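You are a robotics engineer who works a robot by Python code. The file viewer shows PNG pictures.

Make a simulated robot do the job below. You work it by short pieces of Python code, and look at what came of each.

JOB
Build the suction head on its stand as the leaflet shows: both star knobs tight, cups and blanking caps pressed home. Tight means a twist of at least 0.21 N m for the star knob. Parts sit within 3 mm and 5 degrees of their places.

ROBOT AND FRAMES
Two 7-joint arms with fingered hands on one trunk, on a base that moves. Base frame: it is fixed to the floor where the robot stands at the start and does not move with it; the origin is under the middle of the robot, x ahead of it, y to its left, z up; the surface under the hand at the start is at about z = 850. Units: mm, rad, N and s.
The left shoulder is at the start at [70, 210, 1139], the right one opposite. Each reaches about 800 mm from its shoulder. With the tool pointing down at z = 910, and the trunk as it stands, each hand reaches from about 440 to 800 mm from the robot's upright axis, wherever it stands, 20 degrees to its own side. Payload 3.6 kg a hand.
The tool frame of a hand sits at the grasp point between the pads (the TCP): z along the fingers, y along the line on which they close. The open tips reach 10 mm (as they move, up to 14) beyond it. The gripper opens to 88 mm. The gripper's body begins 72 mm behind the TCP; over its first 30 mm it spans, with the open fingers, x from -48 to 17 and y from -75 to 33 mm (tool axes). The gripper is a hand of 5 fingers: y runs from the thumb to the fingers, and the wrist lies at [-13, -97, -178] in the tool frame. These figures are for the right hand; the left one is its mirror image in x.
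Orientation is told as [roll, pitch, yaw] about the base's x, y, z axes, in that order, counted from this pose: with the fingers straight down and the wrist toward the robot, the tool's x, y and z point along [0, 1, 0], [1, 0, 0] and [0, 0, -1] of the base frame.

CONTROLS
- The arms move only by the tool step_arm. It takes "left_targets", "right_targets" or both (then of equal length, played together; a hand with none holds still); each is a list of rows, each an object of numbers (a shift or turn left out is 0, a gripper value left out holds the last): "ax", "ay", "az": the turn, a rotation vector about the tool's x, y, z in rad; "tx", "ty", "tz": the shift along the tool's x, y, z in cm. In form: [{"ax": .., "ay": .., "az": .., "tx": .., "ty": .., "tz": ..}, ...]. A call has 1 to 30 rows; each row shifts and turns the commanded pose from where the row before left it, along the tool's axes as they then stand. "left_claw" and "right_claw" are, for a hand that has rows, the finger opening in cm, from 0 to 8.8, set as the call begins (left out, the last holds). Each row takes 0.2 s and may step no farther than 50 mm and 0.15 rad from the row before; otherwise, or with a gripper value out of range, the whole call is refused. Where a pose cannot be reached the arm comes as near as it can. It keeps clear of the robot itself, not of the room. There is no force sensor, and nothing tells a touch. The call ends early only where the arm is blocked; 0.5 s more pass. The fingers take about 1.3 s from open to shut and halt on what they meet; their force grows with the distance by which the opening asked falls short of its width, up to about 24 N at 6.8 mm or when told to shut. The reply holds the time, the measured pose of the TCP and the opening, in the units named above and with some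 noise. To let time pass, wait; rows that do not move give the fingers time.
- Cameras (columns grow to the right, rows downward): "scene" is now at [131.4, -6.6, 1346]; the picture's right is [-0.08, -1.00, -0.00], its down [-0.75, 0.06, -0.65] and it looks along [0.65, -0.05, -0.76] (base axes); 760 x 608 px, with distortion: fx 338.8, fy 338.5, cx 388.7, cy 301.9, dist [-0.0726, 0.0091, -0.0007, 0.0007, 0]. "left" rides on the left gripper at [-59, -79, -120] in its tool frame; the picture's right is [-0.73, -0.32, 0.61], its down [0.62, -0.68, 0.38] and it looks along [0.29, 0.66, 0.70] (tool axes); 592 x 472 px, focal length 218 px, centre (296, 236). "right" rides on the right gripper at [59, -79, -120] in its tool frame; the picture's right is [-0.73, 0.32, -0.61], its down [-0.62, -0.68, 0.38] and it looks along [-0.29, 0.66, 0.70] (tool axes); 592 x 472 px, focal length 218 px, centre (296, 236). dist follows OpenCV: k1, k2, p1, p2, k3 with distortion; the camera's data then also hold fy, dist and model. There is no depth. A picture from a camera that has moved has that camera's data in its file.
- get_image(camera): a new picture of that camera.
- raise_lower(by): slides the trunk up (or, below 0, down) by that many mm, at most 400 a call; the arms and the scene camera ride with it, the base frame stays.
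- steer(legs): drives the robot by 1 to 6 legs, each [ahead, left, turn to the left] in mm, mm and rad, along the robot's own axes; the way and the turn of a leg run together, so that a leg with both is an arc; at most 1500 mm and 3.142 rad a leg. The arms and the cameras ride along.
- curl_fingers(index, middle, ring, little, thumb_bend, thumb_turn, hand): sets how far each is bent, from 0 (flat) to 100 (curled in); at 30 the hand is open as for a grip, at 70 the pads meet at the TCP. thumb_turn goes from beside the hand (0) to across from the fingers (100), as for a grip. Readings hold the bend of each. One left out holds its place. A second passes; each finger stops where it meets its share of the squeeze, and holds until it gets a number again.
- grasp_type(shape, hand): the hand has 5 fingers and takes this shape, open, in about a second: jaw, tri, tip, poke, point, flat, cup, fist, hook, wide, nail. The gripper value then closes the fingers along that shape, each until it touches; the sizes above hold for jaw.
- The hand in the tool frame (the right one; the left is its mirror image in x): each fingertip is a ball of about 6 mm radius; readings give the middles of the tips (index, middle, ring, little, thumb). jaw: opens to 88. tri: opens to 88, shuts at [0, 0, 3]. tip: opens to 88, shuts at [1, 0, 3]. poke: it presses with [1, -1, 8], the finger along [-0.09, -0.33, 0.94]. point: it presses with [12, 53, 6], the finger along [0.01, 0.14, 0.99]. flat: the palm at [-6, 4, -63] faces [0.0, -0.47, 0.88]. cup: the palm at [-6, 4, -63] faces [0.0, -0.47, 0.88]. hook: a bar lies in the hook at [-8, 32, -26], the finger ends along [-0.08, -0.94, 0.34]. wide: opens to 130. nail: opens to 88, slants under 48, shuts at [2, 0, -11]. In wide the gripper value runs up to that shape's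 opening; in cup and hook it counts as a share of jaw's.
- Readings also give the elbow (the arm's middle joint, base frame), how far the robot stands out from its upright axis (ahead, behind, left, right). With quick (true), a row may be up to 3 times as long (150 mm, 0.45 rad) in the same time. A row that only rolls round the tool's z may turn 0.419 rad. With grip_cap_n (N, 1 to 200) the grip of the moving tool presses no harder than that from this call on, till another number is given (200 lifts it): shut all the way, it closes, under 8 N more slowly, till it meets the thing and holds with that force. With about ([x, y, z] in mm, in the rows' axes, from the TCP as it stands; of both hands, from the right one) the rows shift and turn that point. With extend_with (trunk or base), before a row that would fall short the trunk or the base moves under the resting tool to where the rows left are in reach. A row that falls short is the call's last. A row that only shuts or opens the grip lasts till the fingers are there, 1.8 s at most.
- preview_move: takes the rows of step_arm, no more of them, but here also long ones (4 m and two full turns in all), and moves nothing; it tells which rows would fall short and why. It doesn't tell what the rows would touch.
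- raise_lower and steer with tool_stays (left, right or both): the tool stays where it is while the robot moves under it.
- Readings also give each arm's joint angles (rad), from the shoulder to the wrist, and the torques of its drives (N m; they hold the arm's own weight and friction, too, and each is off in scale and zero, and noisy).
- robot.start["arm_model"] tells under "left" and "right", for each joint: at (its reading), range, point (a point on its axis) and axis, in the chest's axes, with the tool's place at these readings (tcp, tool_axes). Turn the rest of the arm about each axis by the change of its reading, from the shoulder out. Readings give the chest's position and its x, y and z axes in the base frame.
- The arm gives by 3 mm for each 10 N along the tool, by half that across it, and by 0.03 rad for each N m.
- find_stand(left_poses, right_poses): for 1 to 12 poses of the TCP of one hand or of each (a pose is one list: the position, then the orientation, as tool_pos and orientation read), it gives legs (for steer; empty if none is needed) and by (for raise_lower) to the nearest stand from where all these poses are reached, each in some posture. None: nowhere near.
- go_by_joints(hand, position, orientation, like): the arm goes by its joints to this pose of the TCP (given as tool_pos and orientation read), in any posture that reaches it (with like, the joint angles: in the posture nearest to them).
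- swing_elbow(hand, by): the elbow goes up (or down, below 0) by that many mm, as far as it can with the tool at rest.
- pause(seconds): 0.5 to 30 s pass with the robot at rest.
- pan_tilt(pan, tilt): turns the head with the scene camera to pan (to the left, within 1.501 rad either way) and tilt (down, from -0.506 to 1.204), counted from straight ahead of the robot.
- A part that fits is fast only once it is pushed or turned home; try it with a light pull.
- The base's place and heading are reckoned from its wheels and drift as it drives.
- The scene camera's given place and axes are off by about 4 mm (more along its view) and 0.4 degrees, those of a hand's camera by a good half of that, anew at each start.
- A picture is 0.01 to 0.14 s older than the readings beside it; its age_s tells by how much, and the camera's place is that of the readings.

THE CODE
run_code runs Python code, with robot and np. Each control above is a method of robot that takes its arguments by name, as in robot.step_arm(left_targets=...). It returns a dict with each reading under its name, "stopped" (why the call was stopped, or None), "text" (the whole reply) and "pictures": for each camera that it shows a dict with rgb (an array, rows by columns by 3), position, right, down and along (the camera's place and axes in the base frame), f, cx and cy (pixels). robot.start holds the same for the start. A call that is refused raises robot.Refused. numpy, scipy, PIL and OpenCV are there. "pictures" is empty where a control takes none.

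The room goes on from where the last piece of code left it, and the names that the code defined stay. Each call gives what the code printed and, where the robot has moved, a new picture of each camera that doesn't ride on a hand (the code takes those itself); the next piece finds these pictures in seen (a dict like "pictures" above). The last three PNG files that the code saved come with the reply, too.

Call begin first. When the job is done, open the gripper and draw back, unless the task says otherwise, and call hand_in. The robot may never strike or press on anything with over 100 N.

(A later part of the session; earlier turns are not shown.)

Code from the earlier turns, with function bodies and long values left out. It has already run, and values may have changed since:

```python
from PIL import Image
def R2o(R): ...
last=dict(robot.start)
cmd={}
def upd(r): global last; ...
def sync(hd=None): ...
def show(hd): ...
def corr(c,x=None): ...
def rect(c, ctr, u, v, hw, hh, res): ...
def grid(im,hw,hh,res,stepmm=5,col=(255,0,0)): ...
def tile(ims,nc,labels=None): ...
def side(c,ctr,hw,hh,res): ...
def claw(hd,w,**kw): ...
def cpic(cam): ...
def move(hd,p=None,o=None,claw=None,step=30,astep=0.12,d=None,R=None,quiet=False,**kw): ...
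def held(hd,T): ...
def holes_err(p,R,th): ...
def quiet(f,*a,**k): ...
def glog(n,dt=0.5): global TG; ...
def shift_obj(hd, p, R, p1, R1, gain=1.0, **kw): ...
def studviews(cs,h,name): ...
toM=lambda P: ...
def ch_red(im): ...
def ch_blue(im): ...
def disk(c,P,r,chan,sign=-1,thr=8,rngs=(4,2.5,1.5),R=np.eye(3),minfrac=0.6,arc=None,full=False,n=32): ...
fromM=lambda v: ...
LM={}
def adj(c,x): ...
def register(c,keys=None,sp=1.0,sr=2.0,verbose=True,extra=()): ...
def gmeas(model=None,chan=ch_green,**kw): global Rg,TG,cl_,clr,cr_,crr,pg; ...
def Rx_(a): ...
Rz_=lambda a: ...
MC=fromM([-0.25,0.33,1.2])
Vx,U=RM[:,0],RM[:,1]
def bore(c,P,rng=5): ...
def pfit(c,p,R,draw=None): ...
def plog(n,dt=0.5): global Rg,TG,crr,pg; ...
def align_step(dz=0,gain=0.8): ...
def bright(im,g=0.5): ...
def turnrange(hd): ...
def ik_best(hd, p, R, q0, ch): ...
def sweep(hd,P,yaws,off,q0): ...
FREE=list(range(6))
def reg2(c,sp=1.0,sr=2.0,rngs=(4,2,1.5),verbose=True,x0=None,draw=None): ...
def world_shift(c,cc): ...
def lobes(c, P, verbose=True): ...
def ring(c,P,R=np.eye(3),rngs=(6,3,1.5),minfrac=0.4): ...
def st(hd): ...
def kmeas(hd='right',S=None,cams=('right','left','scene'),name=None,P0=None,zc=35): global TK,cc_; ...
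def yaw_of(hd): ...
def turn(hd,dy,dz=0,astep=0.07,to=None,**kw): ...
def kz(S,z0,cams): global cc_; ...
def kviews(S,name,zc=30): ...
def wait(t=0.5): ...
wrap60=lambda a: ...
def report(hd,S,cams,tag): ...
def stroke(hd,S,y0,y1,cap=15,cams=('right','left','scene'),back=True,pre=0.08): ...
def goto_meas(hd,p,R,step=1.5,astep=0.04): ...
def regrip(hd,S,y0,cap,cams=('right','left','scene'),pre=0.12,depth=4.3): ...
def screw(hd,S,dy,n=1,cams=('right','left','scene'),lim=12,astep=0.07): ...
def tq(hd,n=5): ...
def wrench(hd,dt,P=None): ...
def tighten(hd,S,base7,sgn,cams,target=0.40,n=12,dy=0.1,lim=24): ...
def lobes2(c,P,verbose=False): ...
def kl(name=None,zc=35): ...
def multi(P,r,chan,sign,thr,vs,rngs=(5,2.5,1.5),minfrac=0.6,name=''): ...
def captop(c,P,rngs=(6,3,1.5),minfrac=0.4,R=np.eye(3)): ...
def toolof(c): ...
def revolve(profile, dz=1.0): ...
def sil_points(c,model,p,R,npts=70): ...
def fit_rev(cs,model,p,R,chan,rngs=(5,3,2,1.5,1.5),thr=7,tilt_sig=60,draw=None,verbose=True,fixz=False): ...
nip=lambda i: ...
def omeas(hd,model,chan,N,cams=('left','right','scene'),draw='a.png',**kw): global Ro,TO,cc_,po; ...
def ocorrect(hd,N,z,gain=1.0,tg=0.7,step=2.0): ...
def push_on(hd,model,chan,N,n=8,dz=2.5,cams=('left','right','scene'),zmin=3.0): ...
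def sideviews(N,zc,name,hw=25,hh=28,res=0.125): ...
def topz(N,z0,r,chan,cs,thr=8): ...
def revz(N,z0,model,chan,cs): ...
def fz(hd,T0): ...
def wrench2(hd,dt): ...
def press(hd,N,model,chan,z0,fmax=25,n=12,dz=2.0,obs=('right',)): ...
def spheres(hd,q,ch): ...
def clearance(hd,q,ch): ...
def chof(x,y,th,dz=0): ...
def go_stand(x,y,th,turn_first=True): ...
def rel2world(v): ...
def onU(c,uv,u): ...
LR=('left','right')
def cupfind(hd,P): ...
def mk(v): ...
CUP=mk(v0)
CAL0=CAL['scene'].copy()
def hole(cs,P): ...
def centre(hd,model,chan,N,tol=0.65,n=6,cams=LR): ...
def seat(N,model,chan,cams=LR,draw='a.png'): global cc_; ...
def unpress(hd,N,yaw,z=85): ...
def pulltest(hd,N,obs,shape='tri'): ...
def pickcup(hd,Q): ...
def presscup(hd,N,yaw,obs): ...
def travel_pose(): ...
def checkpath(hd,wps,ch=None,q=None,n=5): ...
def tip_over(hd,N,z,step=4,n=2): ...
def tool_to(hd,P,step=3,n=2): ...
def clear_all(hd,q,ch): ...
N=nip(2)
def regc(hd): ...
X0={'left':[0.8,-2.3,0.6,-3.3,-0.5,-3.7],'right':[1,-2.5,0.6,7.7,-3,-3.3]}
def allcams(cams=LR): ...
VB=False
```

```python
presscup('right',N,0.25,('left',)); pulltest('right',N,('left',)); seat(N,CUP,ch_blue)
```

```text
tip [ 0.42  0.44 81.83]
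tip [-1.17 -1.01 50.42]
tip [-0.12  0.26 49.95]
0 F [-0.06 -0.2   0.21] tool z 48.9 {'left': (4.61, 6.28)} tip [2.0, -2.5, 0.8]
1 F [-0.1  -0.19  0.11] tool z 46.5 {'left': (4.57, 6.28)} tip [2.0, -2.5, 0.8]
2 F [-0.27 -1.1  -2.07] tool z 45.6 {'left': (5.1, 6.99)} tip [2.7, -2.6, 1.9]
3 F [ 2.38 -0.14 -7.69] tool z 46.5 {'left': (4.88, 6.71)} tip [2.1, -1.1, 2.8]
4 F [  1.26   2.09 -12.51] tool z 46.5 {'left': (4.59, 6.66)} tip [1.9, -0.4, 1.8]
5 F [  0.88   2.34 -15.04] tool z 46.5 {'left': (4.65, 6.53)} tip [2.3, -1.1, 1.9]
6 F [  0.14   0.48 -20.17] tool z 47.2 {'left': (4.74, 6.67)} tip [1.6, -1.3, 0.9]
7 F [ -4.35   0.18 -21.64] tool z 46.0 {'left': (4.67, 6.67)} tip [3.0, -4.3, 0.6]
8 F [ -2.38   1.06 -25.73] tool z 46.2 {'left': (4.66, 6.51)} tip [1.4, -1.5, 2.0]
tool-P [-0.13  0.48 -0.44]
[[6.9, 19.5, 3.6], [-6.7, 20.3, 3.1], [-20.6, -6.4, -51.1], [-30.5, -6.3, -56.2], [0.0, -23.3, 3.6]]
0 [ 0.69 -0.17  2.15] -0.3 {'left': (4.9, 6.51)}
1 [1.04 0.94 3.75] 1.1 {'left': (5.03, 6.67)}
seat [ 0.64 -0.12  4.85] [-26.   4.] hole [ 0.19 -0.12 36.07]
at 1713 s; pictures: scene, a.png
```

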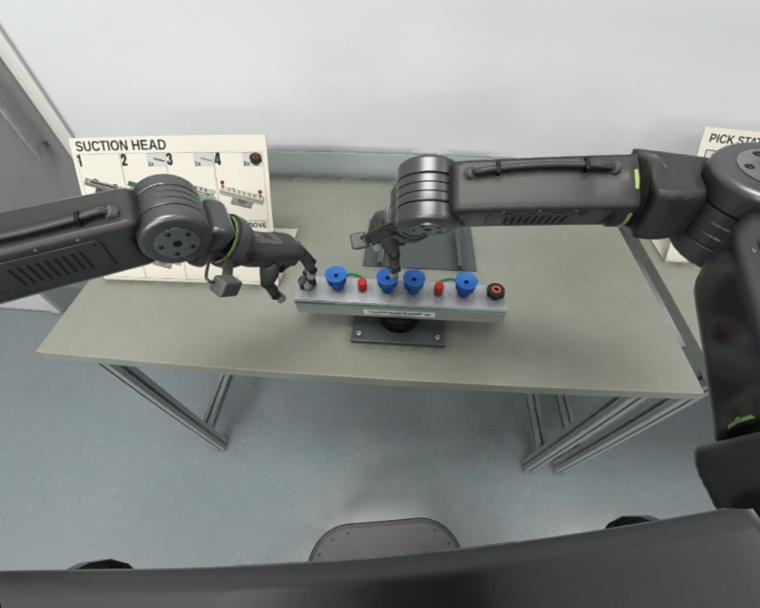

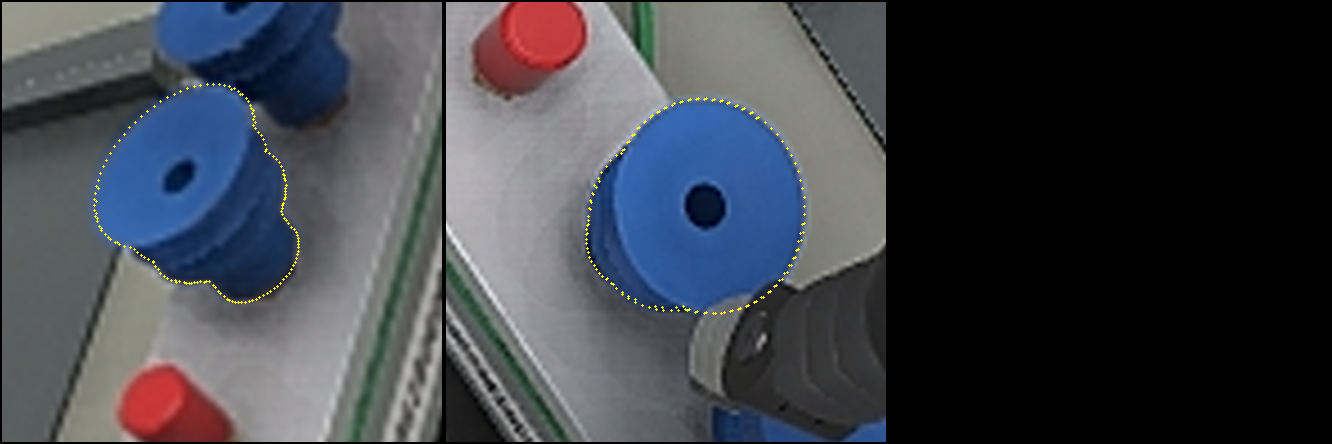

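```python
move('left',d=[0,0,50],step=10,quiet=True); move('left',[440,230,1100],step=15); 
move('right',d=[0,0,30],step=6,quiet=True); move('right',[380,-170,1040],step=10); turn('right',0.6-R2o(cmd['right'][1])[2]); move('right',o=[0,0,0.6],quiet=True)
move('right',[362,-200,900],step=8); wait(); v1=regc('right')
move('right',[350,-290,900],step=8); wait(); v2=regc('right')
ims=[bright(rect(c,MC+[0,0,25],-U,[0,0,1],210,45,0.3),0.65) for c in (v1,v2)]
Image.fromarray(np.vstack(ims)).save('b.png')
ims=[grid(bright(side(c,nip(i)+[0,0,20],24,28,0.2)[0],0.6),24,28,0.2) for c,i in ((v1,0),(v1,1),(v1,2),(v2,3),(v2,4),(v2,5))]
Image.fromarray(tile(ims,6)).save('a.png')
```

```text
left pos [ 438.   231.  1097.2] ori [-0.003, -0.001, -0.9] w 29.5 err [-2.   1.  -2.8] [-6. -1.  0.]
right pos [ 381.9 -170.4 1040.5] ori [0.003, -0.002, 0.255] w 57.9 err [ 1.9 -0.4  0.5] [ 2. -1.  0.]
right pos [ 381.5 -170.1 1040.2] ori [0.003, -0.006, 0.604] w 57.9 err [ 1.5 -0.1  0.2] [ 5. -4.  4.]
right pos [ 362.8 -199.5  898.4] ori [0.003, -0.006, 0.604] w 57.9 err [ 0.8  0.5 -1.6] [ 6. -3.  4.]
right pos [ 350.  -290.7  898.9] ori [0.001, -0.007, 0.601] w 57.9 err [ 0.  -0.7 -1.1] [ 5. -5.  1.]
at 1733 s; pictures: scene, b.png, a.png
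```

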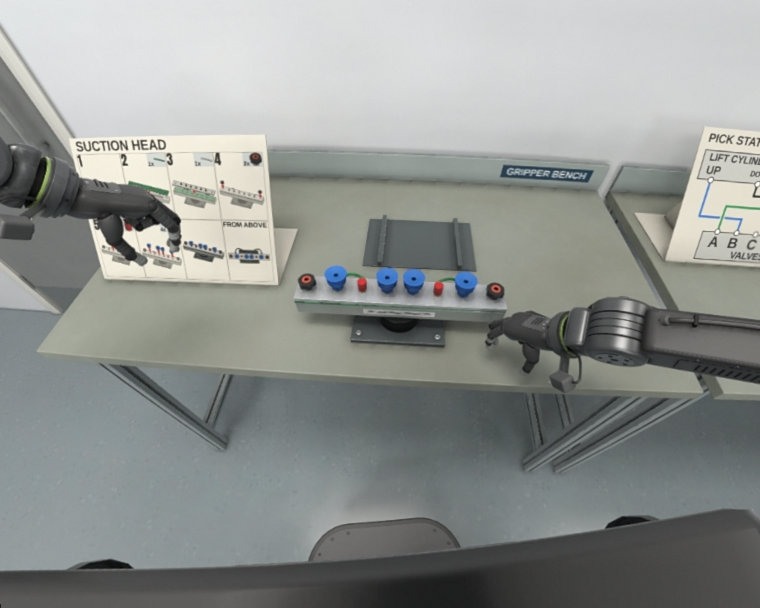

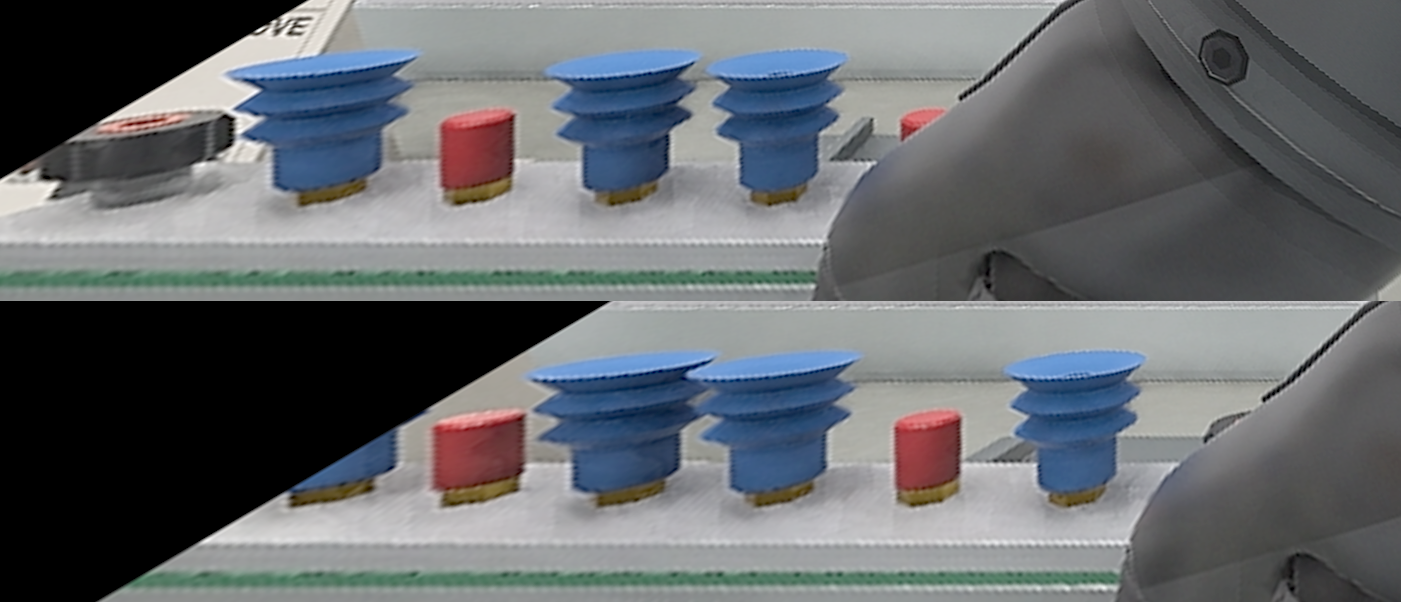

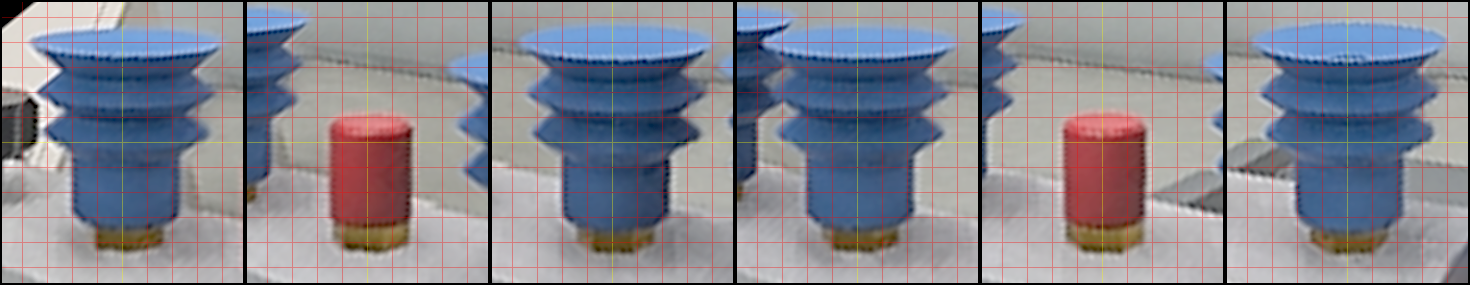

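```python
move('right',[350,-290,1030],step=10); move('right',[380,-400,1120],o=[0,0,0.4],step=12,astep=0.05)
move('left',[390,260,1160],o=[0,0,-0.4],step=12,astep=0.05)
for hd in LR:
    upd(robot.grasp_type(shape='jaw',hand=hd)); claw(hd,85,grip_cap_n=200)
upd(robot.pause(seconds=3))
c=cpic('scene'); cc=reg2(c,sp=8,sr=12,rngs=(10,6,3,2,1.5))
s0=dict(robot.start['pictures']['scene']); s0['cam']='scene'; s0=corr(s0,CAL0)
ctr=np.array([620,50,851.])
a=rect(s0,ctr,[0,-1,0],[1,0,0],620,340,1.0); b=rect(cc,ctr,[0,-1,0],[1,0,0],620,340,1.0)
Image.fromarray(np.vstack([grid(a,620,340,1.0) if False else a,b])).save('a.png')
Image.fromarray(((a.astype(int)+b)//2).astype(np.uint8)).save('b.png')
```

```text
right pos [ 350.5 -291.2 1028.5] ori [0.003, -0.007, 0.602] w 57.9 err [ 0.5 -1.2 -1.5] [ 6. -4.  2.]
right pos [ 379.9 -400.2 1117. ] ori [0.006, -0.003, 0.398] w 57.9 err [-0.1 -0.2 -3. ] [ 7. -0. -2.]
left pos [ 387.1  261.  1159.1] ori [0.001, -0.002, -0.396] w 29.5 err [-2.9  1.  -0.9] [ 0. -2.  4.]
 reg scene edges 155 0.22 ['sFL', 'sFR', 'kRs', 'kLs', 'h0', 'h3', 'h5'] [0.3 0.3 0.6 0.4 0.7 0.8 1. ] [ 0.87 -4.23  0.71  1.31 -3.92 -4.06]
at 1749 s; pictures: scene, a.png, b.png
```

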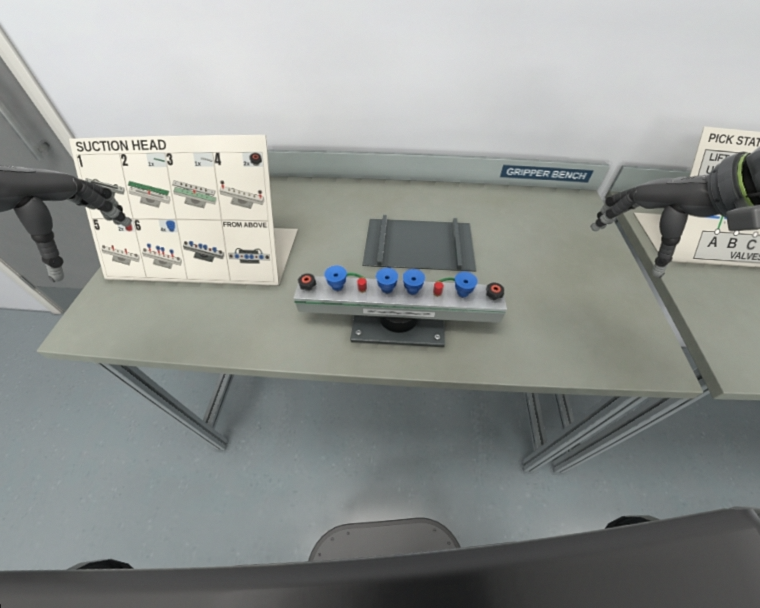

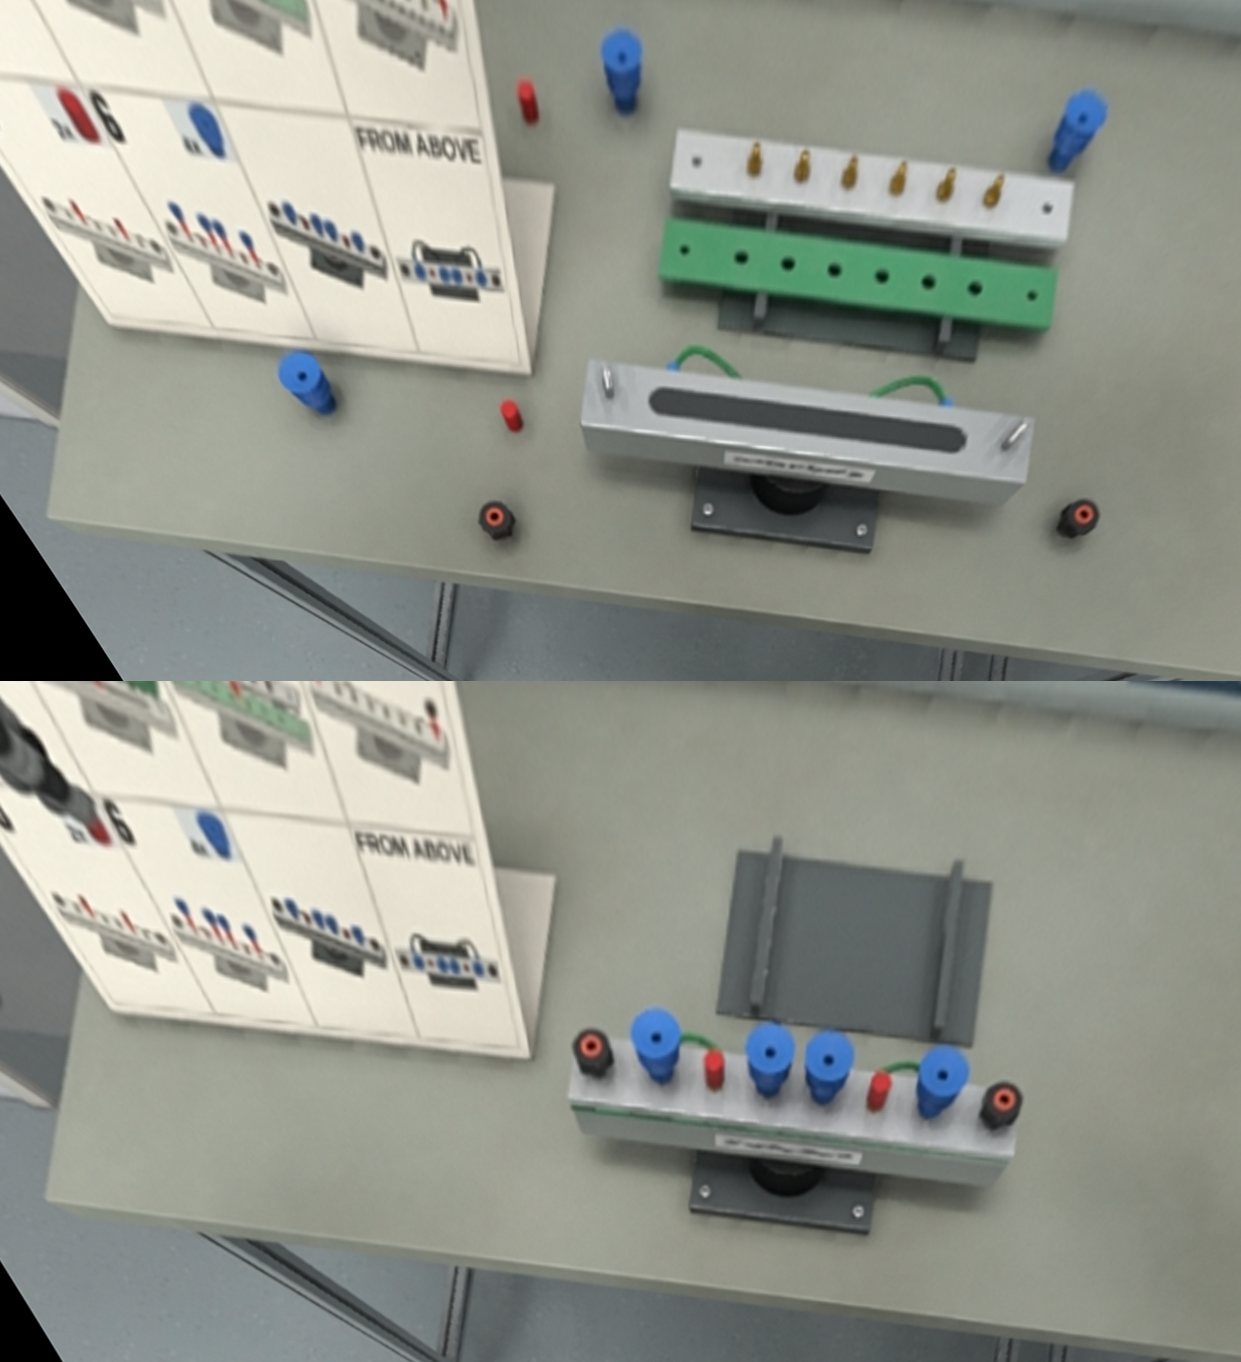

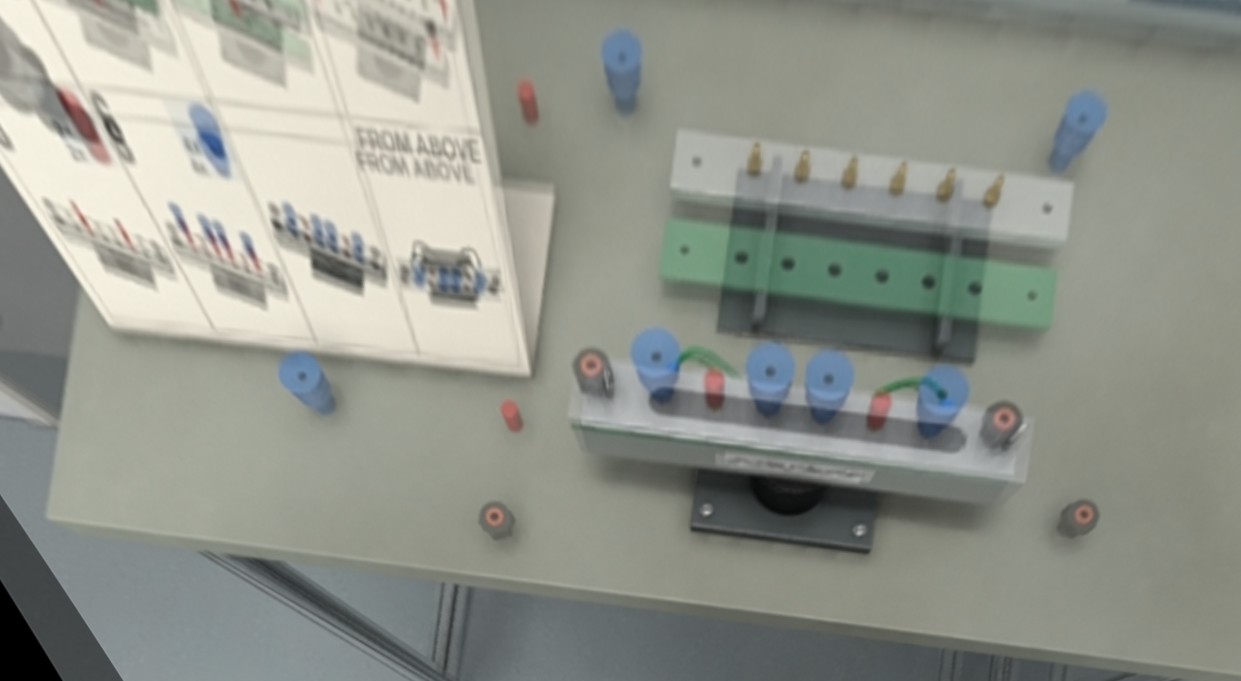

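Request:
hand_in()

```text
Handed in.
```

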